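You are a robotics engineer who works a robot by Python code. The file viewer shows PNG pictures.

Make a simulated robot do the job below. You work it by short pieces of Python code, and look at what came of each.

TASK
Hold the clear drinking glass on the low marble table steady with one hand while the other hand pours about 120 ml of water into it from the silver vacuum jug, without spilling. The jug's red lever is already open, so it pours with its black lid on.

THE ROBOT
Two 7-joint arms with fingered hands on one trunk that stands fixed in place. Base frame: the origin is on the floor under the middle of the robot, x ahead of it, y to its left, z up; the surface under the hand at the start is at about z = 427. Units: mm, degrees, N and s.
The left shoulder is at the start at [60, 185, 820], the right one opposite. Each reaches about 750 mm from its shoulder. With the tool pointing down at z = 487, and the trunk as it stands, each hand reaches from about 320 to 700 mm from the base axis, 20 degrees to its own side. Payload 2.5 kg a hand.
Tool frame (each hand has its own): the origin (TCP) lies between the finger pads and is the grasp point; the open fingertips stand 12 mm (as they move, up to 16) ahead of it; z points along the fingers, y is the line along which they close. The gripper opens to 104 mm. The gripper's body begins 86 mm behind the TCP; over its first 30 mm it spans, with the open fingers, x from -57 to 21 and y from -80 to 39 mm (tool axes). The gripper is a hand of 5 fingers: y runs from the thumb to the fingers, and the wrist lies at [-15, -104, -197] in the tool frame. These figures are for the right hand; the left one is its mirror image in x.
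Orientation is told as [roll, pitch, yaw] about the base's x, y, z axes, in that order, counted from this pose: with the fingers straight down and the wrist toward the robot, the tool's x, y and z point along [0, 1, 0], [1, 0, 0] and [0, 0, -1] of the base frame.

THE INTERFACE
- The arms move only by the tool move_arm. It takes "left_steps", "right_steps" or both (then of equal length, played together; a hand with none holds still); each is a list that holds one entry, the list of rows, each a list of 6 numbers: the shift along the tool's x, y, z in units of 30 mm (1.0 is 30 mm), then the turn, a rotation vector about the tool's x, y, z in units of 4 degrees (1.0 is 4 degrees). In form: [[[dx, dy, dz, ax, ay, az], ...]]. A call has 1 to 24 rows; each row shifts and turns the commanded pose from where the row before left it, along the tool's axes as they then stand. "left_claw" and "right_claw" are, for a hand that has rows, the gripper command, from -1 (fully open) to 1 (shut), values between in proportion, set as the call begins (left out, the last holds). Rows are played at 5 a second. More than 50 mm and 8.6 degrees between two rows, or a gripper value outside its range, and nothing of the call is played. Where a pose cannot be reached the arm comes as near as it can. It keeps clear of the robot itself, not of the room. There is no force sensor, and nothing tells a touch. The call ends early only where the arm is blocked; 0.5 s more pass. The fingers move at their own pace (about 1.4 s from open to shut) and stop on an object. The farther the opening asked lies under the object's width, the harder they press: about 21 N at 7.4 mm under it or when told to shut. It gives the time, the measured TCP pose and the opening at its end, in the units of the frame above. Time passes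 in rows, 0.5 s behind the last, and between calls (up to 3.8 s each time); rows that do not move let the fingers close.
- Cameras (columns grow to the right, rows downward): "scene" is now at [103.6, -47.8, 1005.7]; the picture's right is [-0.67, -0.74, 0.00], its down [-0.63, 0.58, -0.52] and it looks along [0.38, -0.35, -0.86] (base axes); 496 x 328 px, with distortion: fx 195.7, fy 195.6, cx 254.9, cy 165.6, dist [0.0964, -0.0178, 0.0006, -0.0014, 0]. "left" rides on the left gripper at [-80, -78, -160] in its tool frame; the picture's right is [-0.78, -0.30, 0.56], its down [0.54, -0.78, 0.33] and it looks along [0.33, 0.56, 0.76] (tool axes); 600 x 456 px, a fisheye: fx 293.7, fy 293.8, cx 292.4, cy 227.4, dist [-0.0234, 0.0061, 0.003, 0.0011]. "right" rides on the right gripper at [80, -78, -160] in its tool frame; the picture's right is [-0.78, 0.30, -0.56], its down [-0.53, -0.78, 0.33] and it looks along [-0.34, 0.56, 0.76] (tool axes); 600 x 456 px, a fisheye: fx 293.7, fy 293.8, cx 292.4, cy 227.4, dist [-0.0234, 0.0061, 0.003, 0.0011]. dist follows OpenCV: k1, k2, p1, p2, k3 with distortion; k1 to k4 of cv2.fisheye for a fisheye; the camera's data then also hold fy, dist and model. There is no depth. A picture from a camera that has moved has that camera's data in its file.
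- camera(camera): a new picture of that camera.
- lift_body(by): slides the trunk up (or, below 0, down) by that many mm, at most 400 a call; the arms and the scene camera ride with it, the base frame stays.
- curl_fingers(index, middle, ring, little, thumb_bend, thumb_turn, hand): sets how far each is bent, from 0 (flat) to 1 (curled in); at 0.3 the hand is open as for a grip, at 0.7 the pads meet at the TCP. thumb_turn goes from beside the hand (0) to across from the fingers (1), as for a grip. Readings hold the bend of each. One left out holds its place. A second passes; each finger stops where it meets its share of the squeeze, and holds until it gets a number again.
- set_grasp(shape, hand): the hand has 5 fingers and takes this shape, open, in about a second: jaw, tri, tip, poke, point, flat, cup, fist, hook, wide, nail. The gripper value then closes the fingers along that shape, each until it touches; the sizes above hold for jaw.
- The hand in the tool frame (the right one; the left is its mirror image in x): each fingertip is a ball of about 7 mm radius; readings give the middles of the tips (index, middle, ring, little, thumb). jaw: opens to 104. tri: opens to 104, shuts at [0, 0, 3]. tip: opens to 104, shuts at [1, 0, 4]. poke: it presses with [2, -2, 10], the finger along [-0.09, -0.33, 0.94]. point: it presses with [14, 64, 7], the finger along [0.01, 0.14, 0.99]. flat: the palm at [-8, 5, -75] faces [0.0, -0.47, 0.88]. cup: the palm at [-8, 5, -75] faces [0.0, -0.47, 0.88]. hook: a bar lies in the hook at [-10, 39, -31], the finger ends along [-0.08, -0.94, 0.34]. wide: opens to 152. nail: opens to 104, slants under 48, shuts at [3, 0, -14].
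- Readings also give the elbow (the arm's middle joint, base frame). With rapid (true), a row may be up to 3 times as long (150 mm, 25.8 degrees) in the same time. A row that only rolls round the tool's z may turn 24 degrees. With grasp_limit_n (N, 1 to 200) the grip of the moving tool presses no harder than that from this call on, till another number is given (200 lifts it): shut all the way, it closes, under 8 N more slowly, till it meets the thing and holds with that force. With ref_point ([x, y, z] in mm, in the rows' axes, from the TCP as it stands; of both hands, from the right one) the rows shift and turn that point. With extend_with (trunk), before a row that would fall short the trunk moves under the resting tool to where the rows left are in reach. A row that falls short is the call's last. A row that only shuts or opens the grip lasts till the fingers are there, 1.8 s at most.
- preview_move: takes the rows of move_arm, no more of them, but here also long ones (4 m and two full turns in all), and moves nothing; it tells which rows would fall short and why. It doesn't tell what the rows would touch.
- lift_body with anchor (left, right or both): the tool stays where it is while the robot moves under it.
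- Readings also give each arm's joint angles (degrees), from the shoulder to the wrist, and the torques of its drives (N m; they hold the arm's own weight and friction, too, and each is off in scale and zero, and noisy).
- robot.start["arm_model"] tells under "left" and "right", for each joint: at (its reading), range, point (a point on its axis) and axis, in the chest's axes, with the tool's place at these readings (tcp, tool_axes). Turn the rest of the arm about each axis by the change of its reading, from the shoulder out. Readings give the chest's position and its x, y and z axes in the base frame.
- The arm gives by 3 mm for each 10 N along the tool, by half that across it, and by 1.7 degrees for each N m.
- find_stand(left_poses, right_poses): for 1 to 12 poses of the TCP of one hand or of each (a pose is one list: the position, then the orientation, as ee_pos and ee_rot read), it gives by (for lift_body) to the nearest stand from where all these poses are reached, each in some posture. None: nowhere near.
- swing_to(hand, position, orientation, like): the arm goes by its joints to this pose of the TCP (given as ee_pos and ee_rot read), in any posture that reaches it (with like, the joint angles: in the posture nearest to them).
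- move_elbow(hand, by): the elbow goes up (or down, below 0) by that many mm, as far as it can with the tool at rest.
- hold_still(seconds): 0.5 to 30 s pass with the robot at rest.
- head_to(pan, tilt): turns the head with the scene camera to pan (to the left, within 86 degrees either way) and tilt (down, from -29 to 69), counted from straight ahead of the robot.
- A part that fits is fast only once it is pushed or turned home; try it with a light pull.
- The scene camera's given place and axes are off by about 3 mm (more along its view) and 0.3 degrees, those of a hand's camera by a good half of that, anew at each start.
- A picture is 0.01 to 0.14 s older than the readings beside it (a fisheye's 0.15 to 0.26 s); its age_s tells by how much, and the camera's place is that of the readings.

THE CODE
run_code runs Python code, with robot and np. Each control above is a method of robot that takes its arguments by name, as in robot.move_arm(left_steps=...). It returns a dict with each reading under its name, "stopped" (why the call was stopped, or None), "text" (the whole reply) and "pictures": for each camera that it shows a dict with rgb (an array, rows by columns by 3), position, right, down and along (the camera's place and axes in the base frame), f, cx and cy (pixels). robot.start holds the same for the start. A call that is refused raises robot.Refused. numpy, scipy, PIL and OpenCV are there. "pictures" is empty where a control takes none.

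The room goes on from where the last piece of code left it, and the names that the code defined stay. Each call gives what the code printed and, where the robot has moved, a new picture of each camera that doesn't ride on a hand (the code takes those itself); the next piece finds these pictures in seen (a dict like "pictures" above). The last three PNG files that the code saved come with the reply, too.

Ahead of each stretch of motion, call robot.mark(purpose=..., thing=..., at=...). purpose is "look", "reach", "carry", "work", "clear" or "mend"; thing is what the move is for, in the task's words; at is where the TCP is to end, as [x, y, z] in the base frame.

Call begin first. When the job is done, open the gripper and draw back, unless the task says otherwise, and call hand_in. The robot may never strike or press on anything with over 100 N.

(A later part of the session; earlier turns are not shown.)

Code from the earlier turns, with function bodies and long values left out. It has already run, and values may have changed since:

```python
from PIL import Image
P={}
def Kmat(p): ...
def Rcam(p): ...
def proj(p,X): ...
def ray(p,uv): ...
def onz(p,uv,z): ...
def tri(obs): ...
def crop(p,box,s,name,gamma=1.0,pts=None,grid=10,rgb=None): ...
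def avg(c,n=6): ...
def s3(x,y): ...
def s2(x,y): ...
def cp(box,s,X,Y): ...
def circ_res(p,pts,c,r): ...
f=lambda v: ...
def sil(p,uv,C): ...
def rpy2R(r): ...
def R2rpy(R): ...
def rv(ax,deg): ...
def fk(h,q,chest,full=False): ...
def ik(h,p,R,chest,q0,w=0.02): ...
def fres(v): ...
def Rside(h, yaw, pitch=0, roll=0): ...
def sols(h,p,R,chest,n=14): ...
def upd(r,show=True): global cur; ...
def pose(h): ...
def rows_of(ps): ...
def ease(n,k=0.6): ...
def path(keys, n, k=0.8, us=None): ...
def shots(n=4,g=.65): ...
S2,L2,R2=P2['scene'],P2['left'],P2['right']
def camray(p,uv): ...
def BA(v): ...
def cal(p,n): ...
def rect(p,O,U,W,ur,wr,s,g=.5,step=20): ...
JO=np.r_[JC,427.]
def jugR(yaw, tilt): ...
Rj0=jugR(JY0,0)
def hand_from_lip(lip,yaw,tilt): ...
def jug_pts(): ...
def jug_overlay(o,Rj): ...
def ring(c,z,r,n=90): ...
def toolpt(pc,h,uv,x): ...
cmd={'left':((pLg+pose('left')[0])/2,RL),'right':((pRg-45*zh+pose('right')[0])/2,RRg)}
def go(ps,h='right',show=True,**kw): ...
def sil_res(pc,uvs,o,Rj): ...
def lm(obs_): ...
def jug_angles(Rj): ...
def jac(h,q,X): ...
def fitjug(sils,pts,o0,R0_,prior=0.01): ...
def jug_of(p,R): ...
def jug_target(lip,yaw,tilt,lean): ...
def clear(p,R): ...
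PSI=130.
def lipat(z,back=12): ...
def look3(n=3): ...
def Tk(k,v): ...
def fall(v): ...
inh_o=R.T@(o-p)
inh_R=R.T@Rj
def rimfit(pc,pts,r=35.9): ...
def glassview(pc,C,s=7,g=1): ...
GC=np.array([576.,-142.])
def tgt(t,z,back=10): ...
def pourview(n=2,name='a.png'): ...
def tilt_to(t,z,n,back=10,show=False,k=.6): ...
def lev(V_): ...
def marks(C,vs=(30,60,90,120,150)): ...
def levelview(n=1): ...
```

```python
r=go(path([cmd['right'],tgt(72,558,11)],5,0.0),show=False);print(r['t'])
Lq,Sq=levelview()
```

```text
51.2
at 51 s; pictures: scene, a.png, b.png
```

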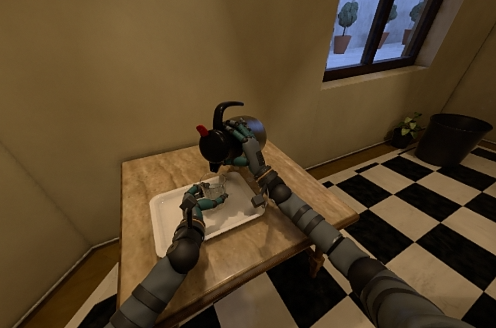

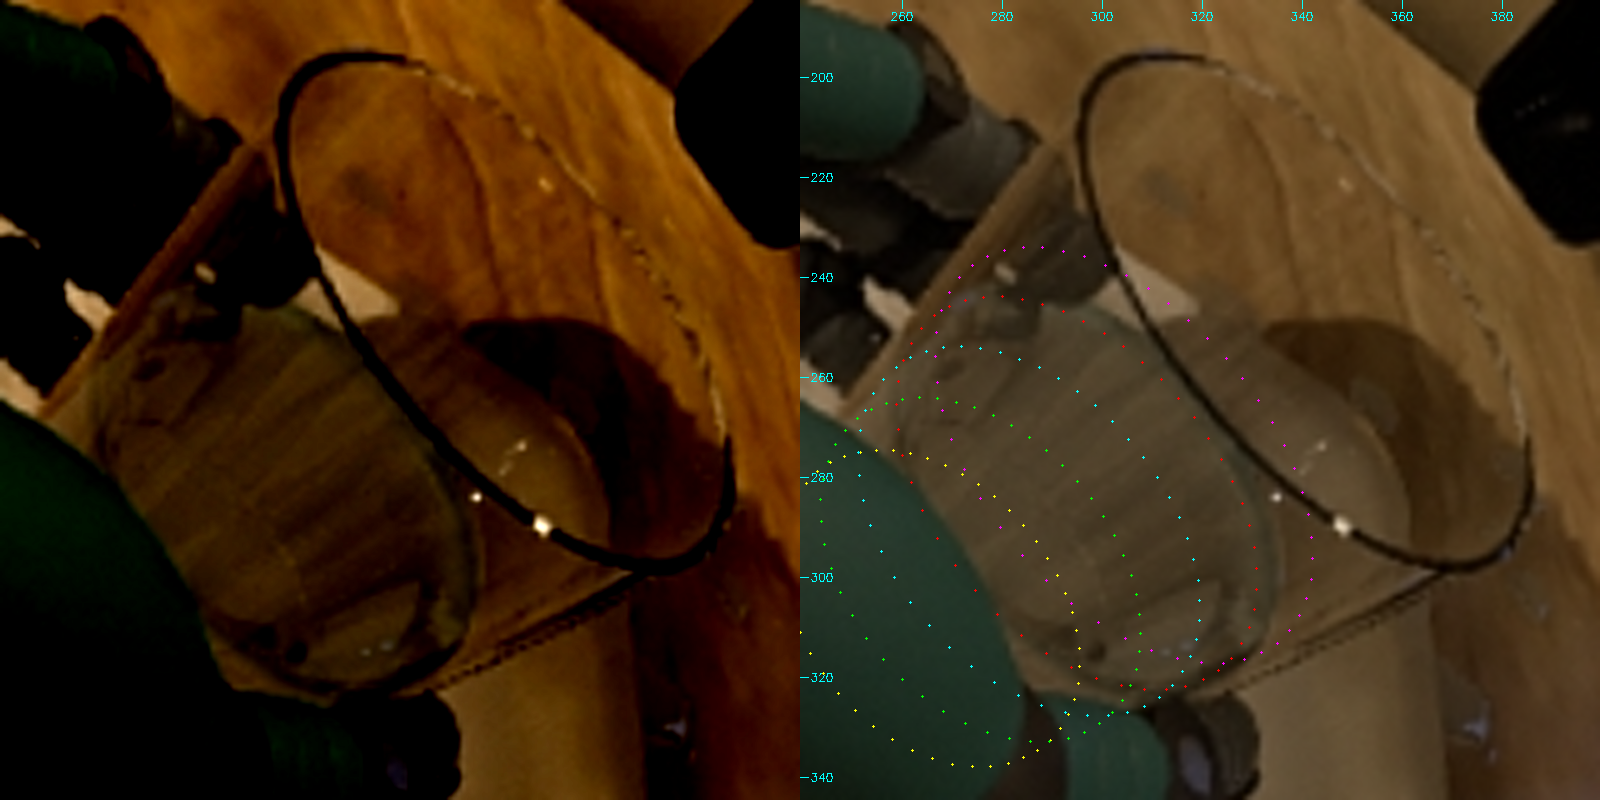

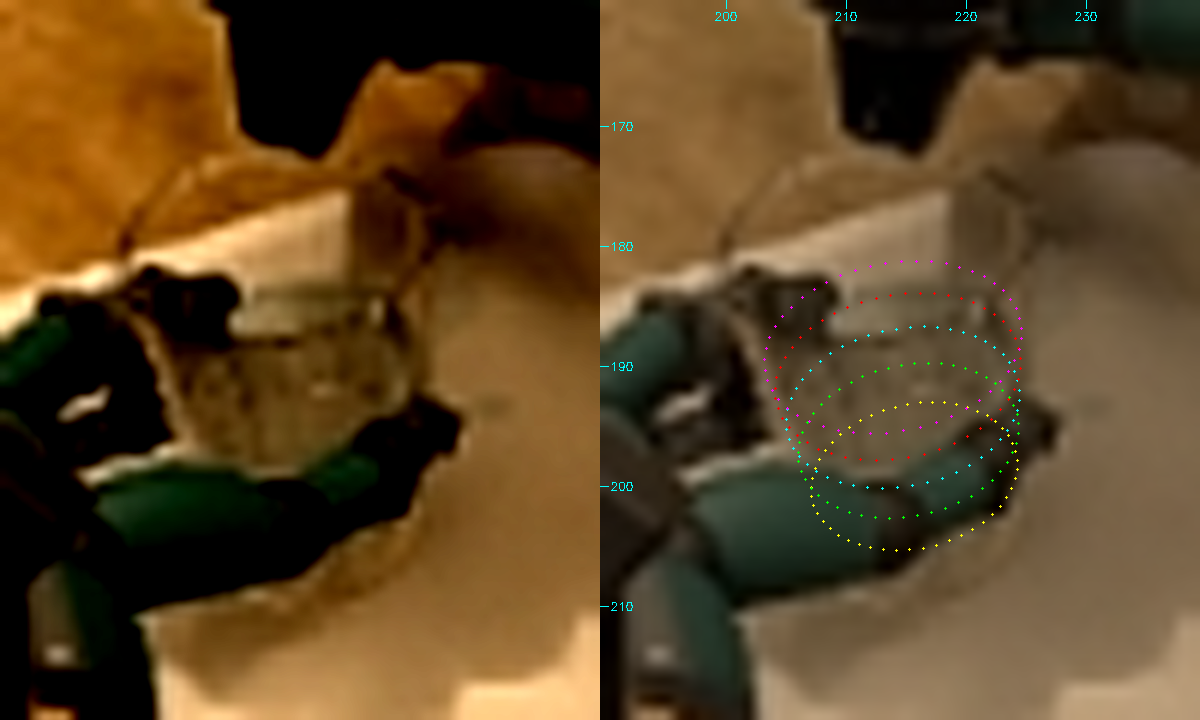

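```python
def jug_at(o,yaw,tilt=0,lean=0):
    Rj=rv([0,0,1],yaw)@rv([0,1,0],tilt)@rv([1,0,0],lean);R=Rj@inh_R.T;return np.array(o,float)-R@inh_o,R
above=jug_at(JO+[0,0,24],141.9,0,1)
k2=jug_target(lipat(598,32),PSI+1,54,5)
k3=jug_target(np.array([568,-238,662.]),135,28,4)
k4=jug_at(JO+[8,35,42],140,6,2)
cb=path([cmd['right'],k2,k3,k4,above],24,.7)
cl=[clear(*x) for x in cb];print([c['low'] for c in cl],[c['glass'] for c in cl]);print([x[0].round().tolist() for x in cb[::3]])
rw=np.array(rows_of(cb));print(np.linalg.norm(rw[:,:3],axis=1).max()*30,np.linalg.norm(rw[:,3:],axis=1).max()*4)
pv=robot.preview_move(right_steps=[rows_of(cb)])['text'];print(pv[:60])
assert 'every row is in reach' in pv and min(c['glass'] for c in cl)>24 and min(c['low'] for c in cl[:20])>458
robot.mark(purpose='carry',thing='silver vacuum jug back to its place',at=(above[0]-[0,0,24]).round().tolist())
r=go(cb);print(above[0],r['right_fingertips'],r['right_joint torques'])
```

```text
[497, 495, 492, 489, 485, 481, 477, 473, 472, 471, 471, 471, 469, 467, 465, 463, 462, 462, 462, 462, 460, 457, 454, 452, 450] [30, 31, 34, 37, 42, 49, 57, 66, 76, 87, 93, 99, 104, 107, 107, 107, 107, 110, 114, 120, 129, 139, 147, 154, 159]
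[[616.0, -194.0, 620.0], [629.0, -202.0, 627.0], [641.0, -219.0, 639.0], [638.0, -250.0, 654.0], [628.0, -289.0, 668.0], [603.0, -322.0, 667.0], [575.0, -352.0, 663.0], [575.0, -386.0, 655.0], [579.0, -411.0, 645.0]]
15.440411940424386 4.4083308725185315
every row is in reach
right fingertips at the last pose, as 
t 56.5 stopped None
left [576.3, -143.7, 489.2] [-75.1, -0.2, 27.9] w 57.6 q [40.8, 4.4, -58.0, 82.6, -20.2, -40.4, 137.8] elb [244.5, 190.2, 489.8]
right [581.2, -410.8, 645.3] [88.1, -1.0, -39.1] w 95.6 q [75.0, 80.5, -82.9, 74.3, 19.0, 21.5, 156.9] elb [124.7, -448.2, 675.7]
[ 579.00015378 -411.2577026   645.28967977] [[2.0, 57.2, 2.8], [-11.9, 58.5, 2.8], [-29.6, 63.1, -0.2], [-44.0, 72.8, -32.1], [-2.6, -51.4, 4.2]] [8.68, 2.94, 14.07, 0.57, 1.36, 1.75, 0.02]
at 56 s; pictures: scene
```

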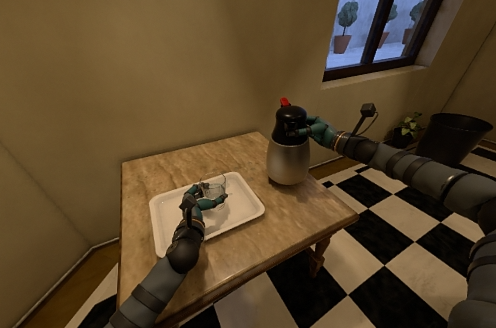

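```python
P11={c:cal(avg(c,3),c) for c in P}
o,Rj=jug_of(*pose('right'));print(o.round(1),jug_angles(Rj))
crop(P11['right'],(170,130,450,440),3,'a.png',.5,pts=jug_overlay(o,Rj),grid=20)
crop(P11['left'],(390,220,600,450),5,'b.png',.5,pts=jug_overlay(o,Rj),grid=20)
crop(P11['scene'],(255,85,365,200),9,'c.png',.55,pts=jug_overlay(o,Rj))
```

```text
[ 583.2 -416.6  451.1] [141.9   1.1   1.2]
at 56 s; pictures: a.png, b.png, c.png
```

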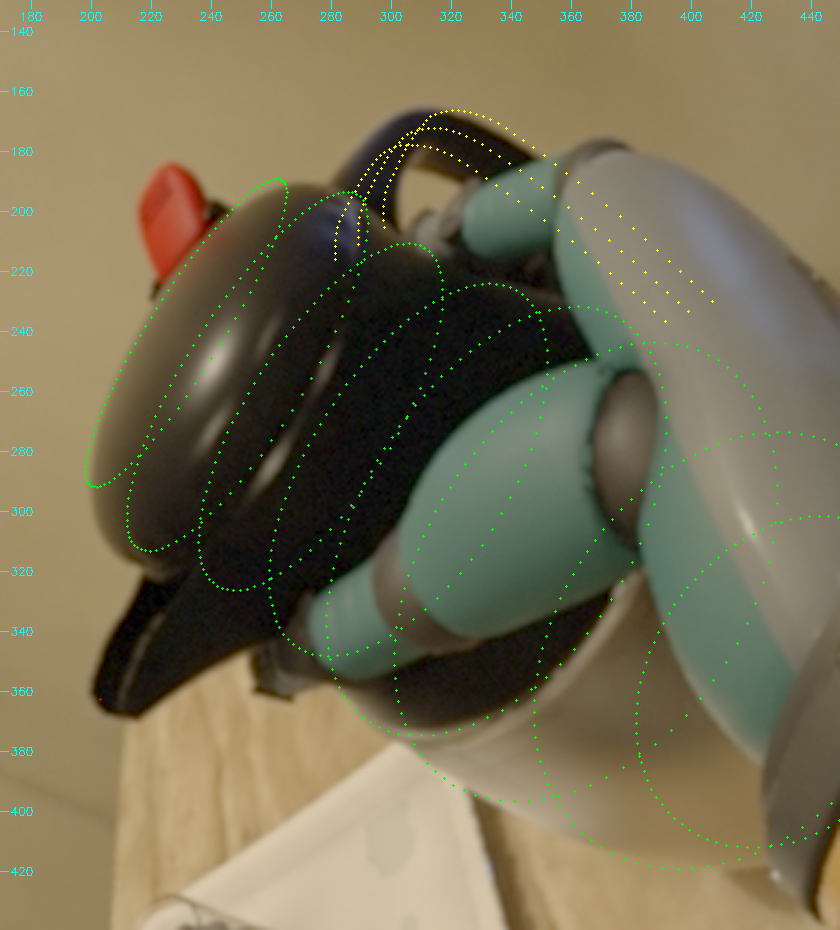

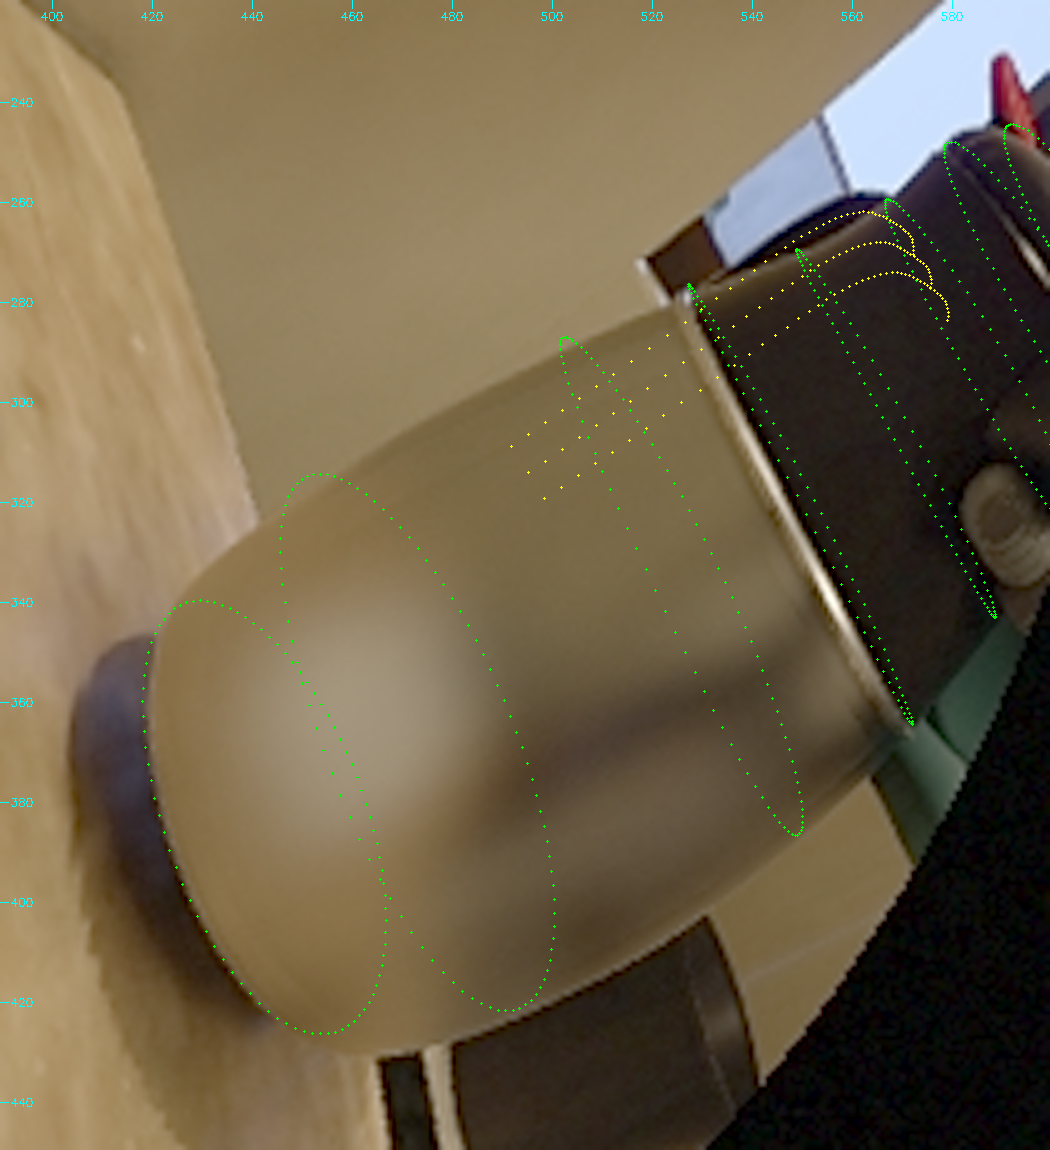

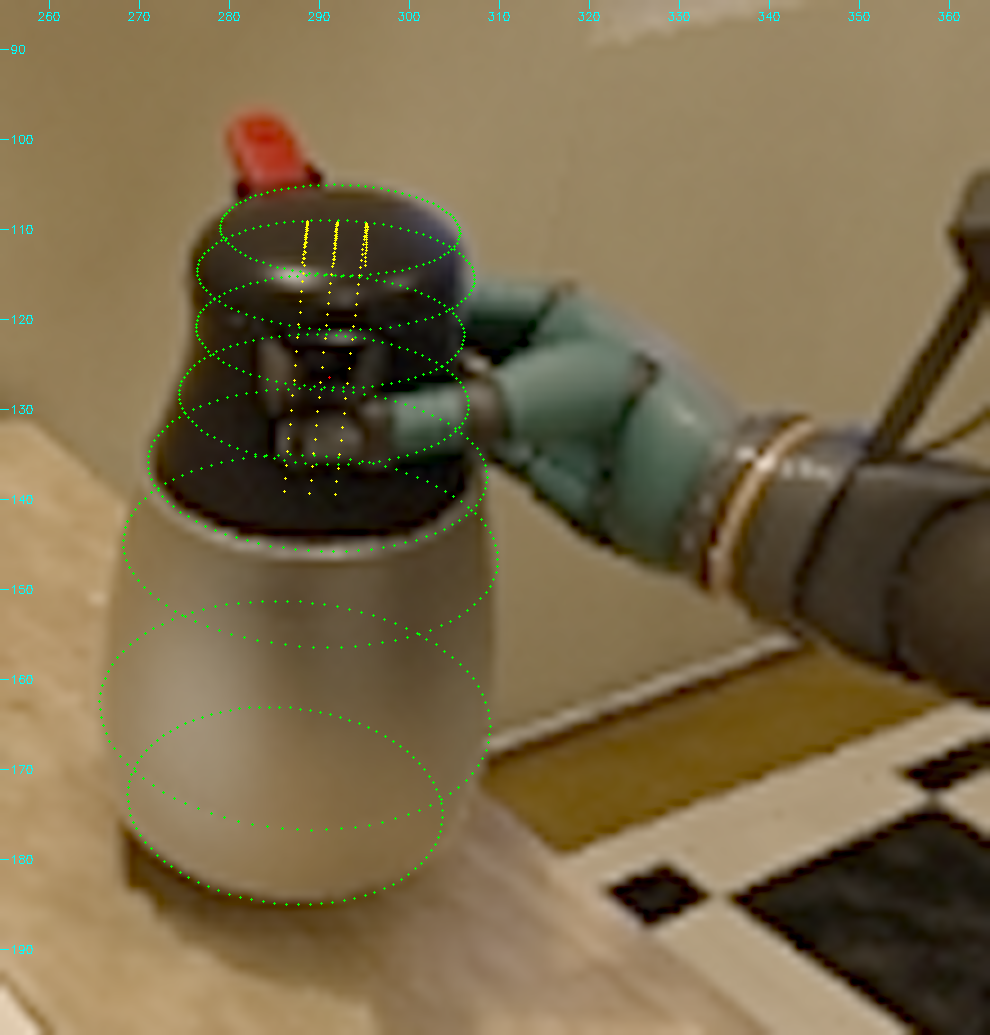

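```python
pd=cmd['right'][0]+[-2,1,-28]
robot.mark(purpose='carry',thing='silver vacuum jug set down at its place',at=pd.round().tolist())
r=go(path([cmd['right'],(pd,cmd['right'][1])],7,1.0));print(r['right_fingertips'],r['right_joint torques'])
P12={c:cal(avg(c,2),c) for c in P}
crop(P12['right'],(170,130,450,440),3,'a.png',.5,grid=20)
crop(P12['left'],(390,220,600,450),5,'b.png',.5,pts=jug_overlay(JO,Rj0),grid=20)
crop(P12['scene'],(255,85,365,200),9,'c.png',.55,pts=jug_overlay(JO,Rj0))
```

```text
t 58.3 stopped None
left [576.0, -143.6, 489.3] [-75.1, -0.3, 27.9] w 57.6 q [40.8, 4.4, -58.0, 82.4, -20.3, -40.3, 137.8] elb [244.5, 190.2, 489.8]
right [577.3, -411.6, 621.6] [88.3, -1.3, -39.2] w 98.3 q [67.5, 79.9, -79.4, 73.7, 28.3, 23.2, 146.6] elb [122.1, -445.7, 668.6]
[[2.5, 56.2, 3.4], [-11.9, 58.5, 2.8], [-29.6, 63.1, -0.2], [-44.0, 72.8, -32.1], [1.4, -50.2, 3.6]] [6.13, 2.33, 8.33, 1.11, 0.36, 2.15, -0.14]
at 58 s; pictures: scene, a.png, b.png, c.png
```

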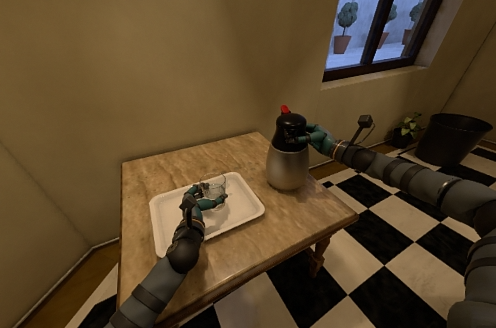

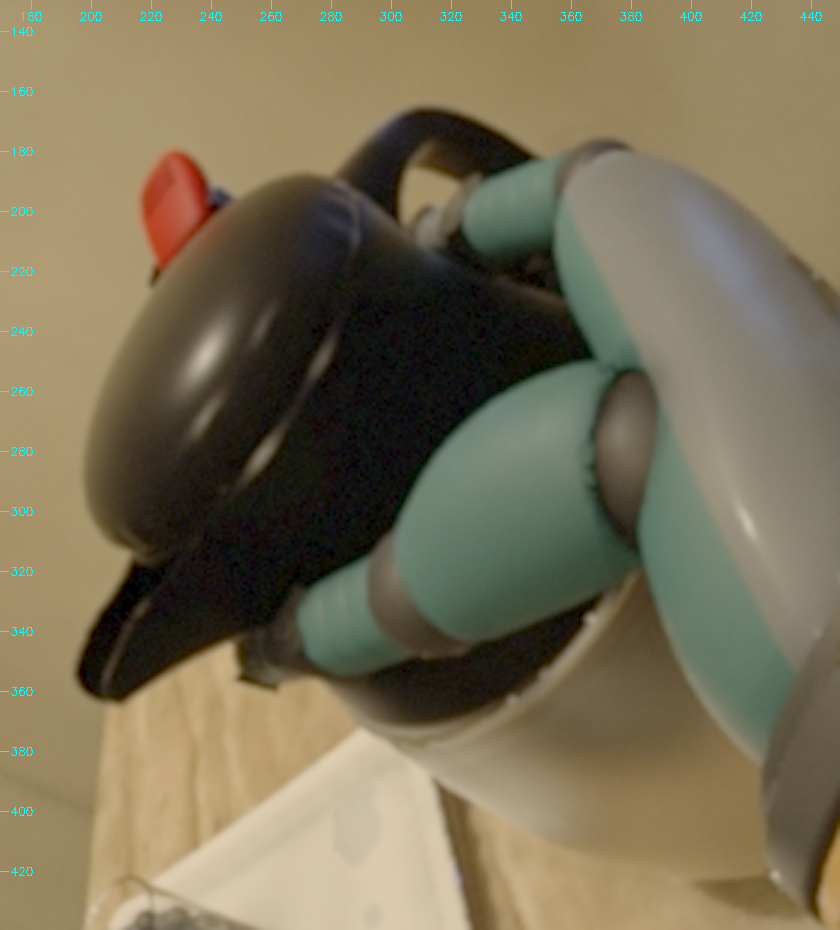

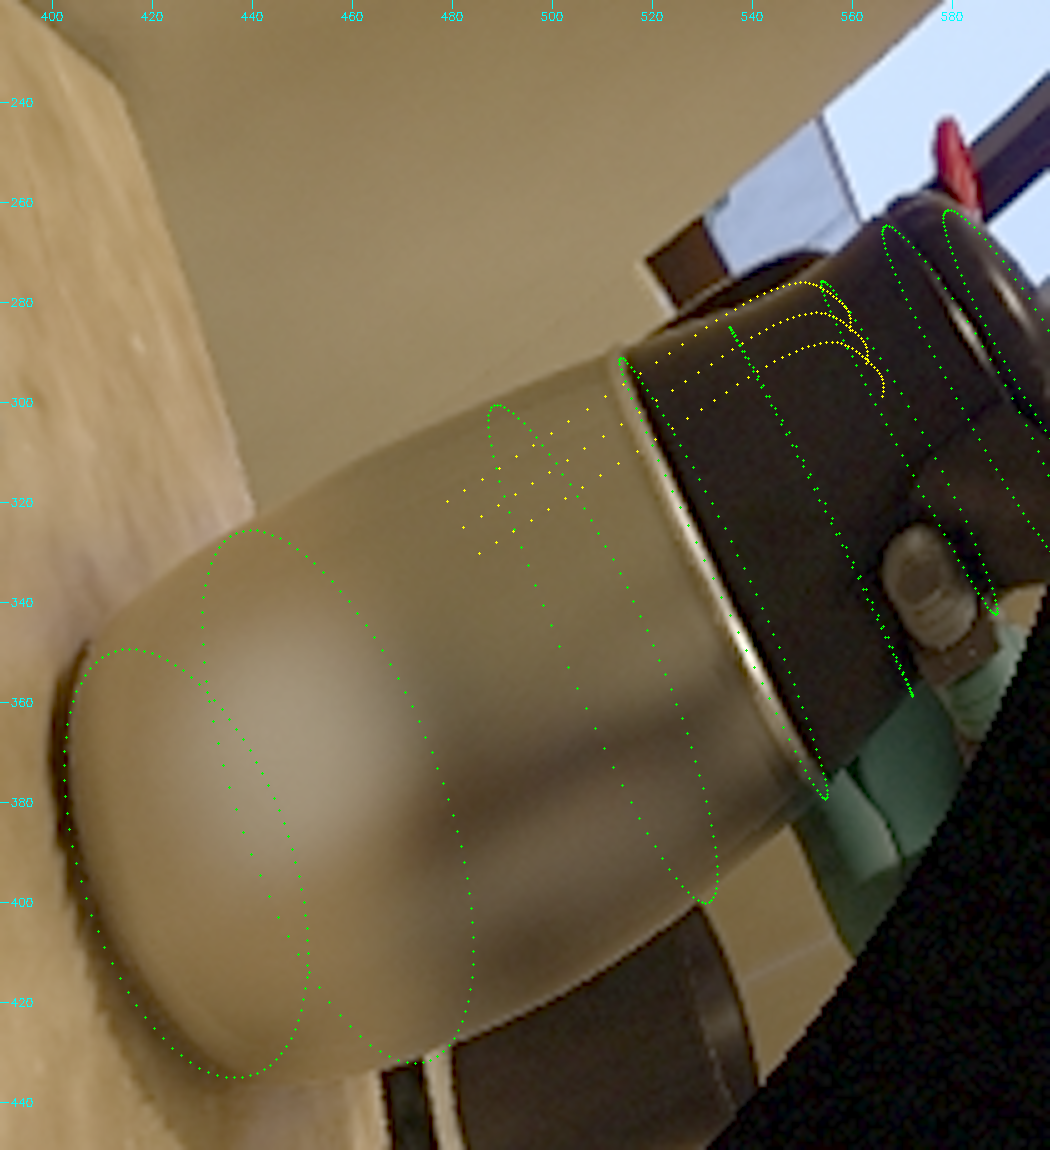

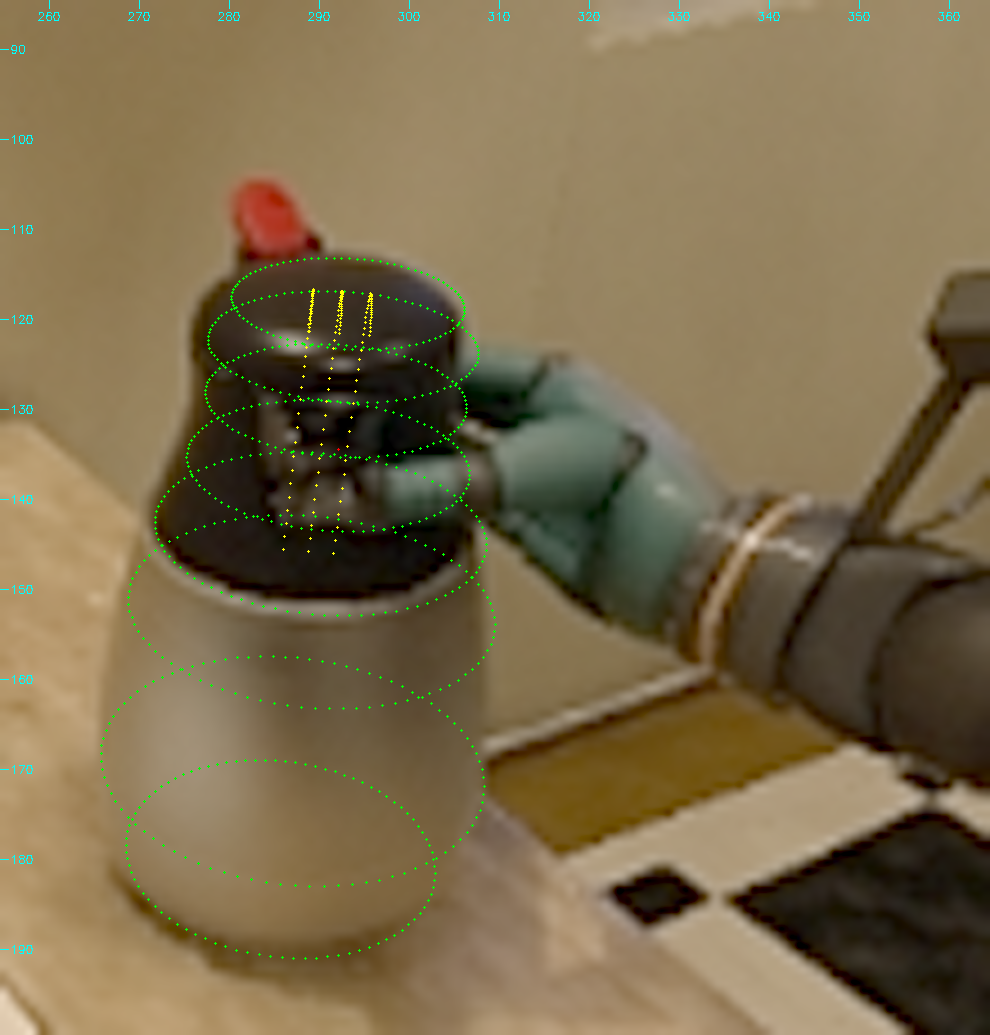

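```python
p0,Rr0=cmd['right'];zr=np.r_[Rr0[:2,2],0];zr/=np.linalg.norm(zr)
p1=p0+[0,0,-5];p2=p1-135*zr
rp=[(p0+(p1-p0)*u,Rr0) for u in(0,.1,.4,.75,1,1)]+path([(p1,Rr0),(p2,Rr0)],11,.9)[1:]
l0,Rl0=cmd['left'];l1=l0-55*Rl0[:,2];l2=l0-115*Rl0[:,2]+[0,0,35]
lp=[(l0,Rl0)]*6+path([(l0,Rl0),(l1,Rl0),(l2,Rl0)],11,.9)[1:]
pv=robot.preview_move(left_steps=[rows_of(lp)],right_steps=[rows_of(rp)])['text'];print(pv[:40]);assert 'every row is in reach' in pv
robot.mark(purpose='clear',thing='silver vacuum jug and clear drinking glass',at=p2.round().tolist())
r=upd(robot.move_arm(left_steps=[rows_of(lp)],right_steps=[rows_of(rp)],left_claw=-1,right_claw=-0.85))
```

```text
every row is in reach
left fingertips at
t 67.5 stopped None
left [524.0, -44.7, 553.5] [-75.1, -0.1, 28.0] w 99.0 q [40.2, 27.5, -54.8, 115.5, -3.8, -53.2, 132.4] elb [230.5, 295.3, 509.4]
right [493.5, -512.7, 613.0] [88.5, 0.0, -39.1] w 139.7 q [62.6, 87.6, -82.7, 57.0, 24.9, 48.1, 156.3] elb [89.0, -452.3, 677.9]
at 68 s; pictures: scene
```

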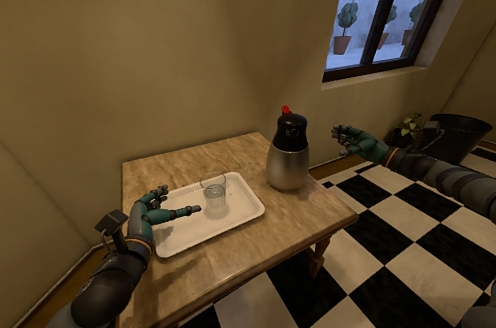

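```python
PF={c:cal(avg(c,4),c) for c in P}
a=crop(cal(S2,'scene'),(140,95,330,270),4,None,.8,grid=0);b=crop(PF['scene'],(140,95,330,270),4,None,.8,grid=0)
Image.fromarray(np.hstack([a,b])).save('a.png')
crop(PF['left'],(150,150,600,456),3,'b.png',.8,grid=20)
u,v_=proj(PF['left'],np.r_[GC,490])[0].astype(int)
box=(u-70,v_-70,u+70,v_+60);print(box)
a=crop(PF['left'],box,6,None,.9,grid=0);b=crop(PF['left'],box,6,None,.9,pts=marks(np.array([575,-142,536.5]),(90,120,150))+[(ring((575,-142),536.5,35.9),(0,255,0))])
Image.fromarray(np.hstack([a,b])).save('c.png')
```

```text
(np.int64(266), np.int64(248), np.int64(406), np.int64(378))
at 68 s; pictures: a.png, b.png, c.png
```

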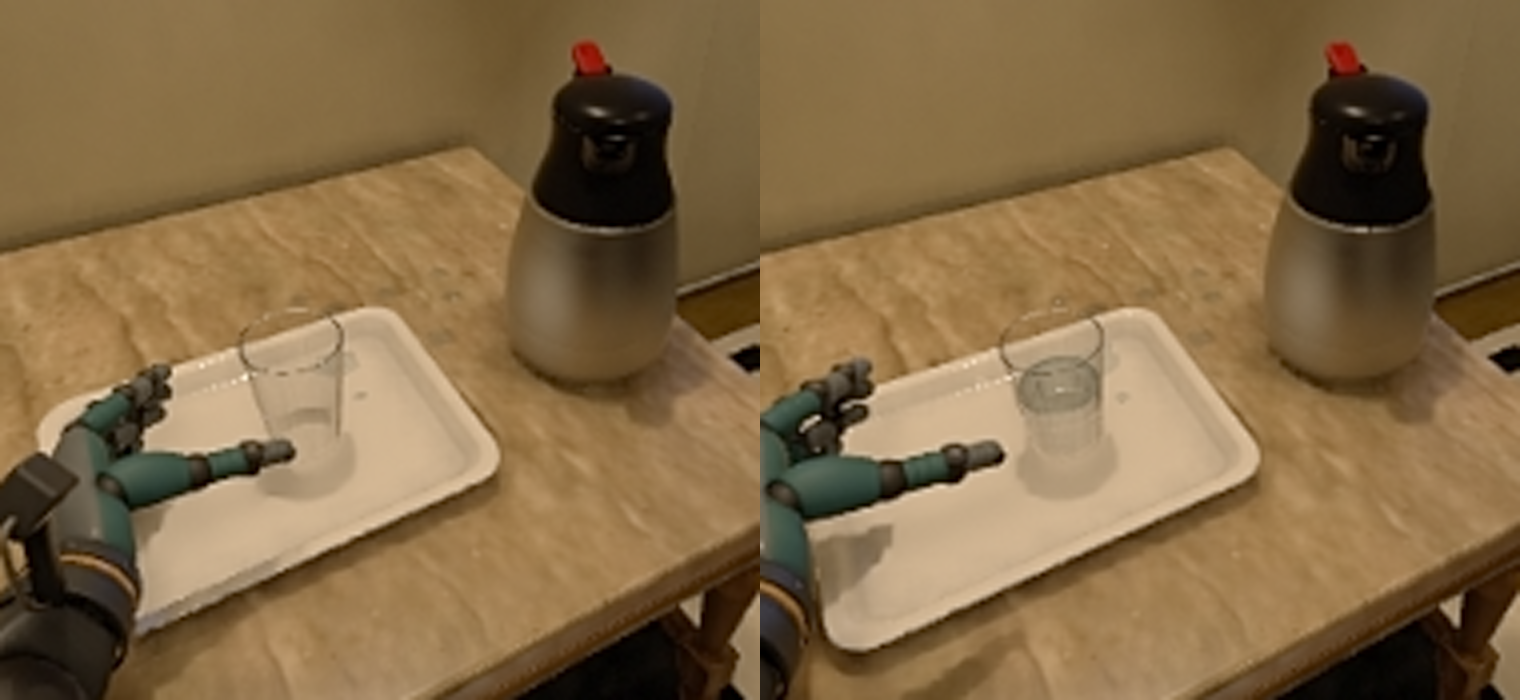

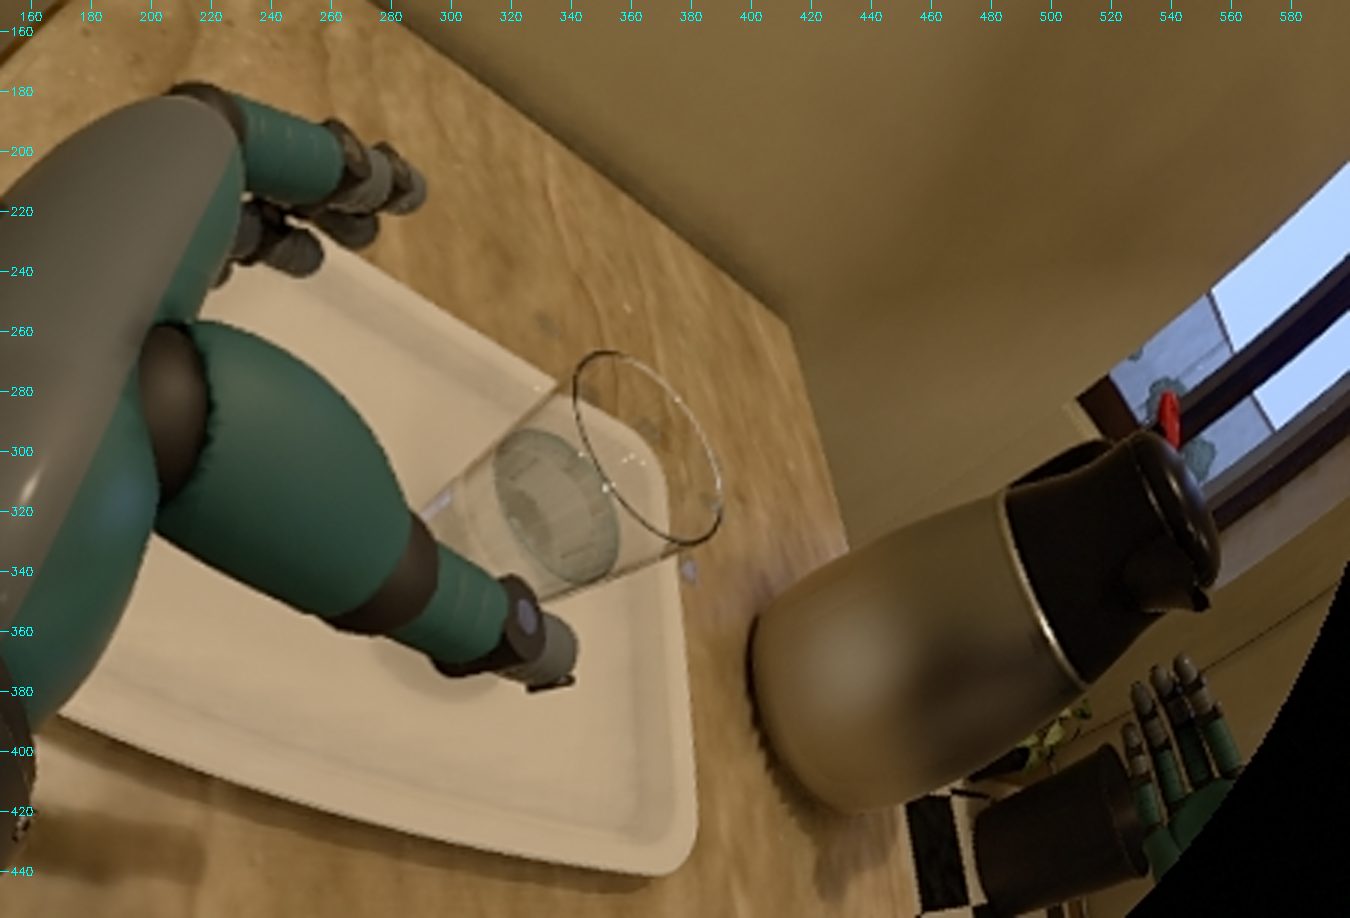

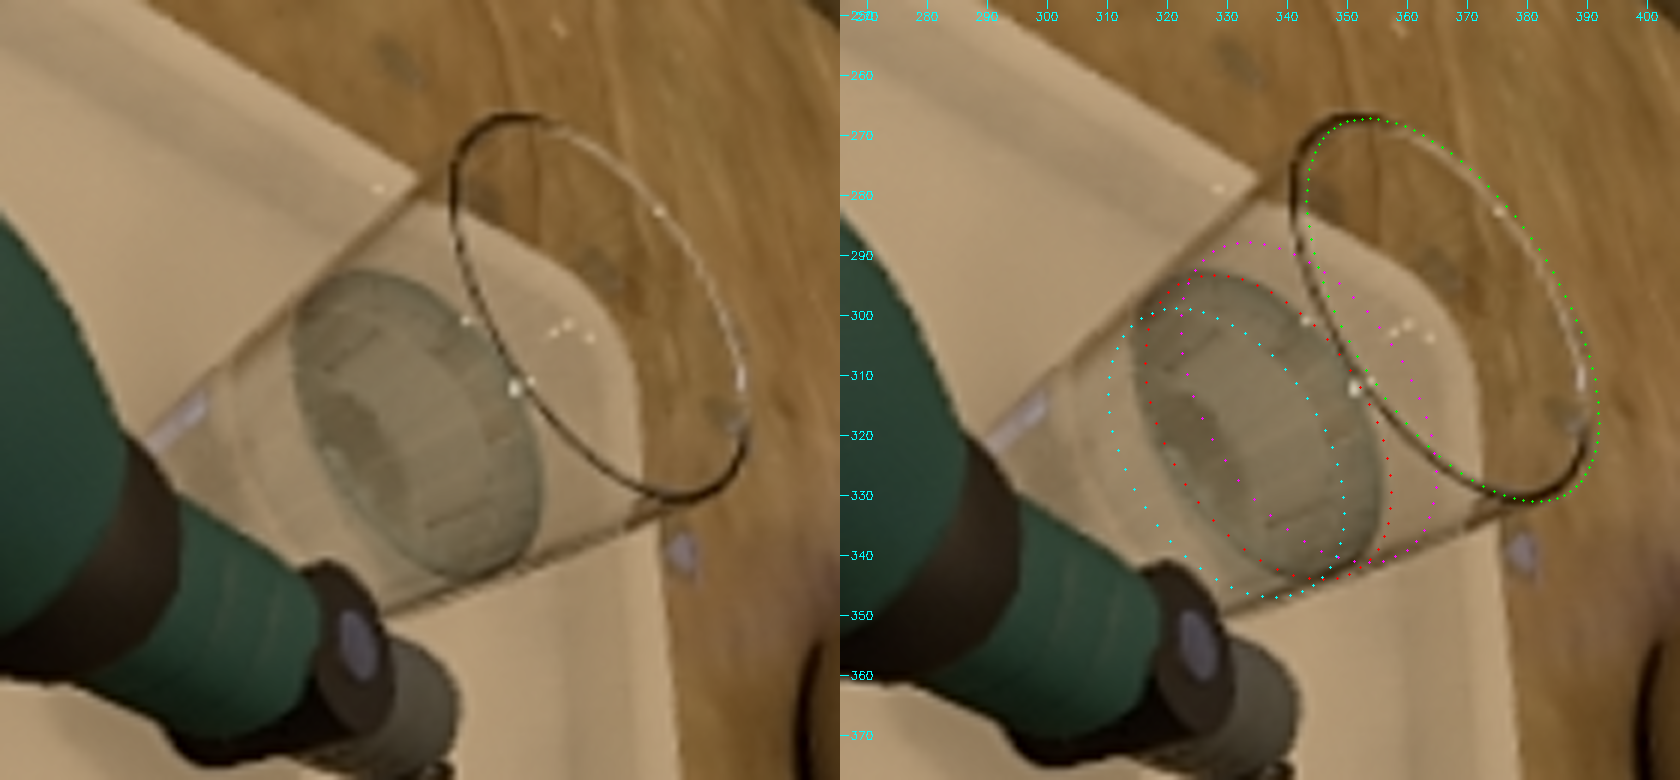

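Request:
hand_in()

```text
Handed in.
```

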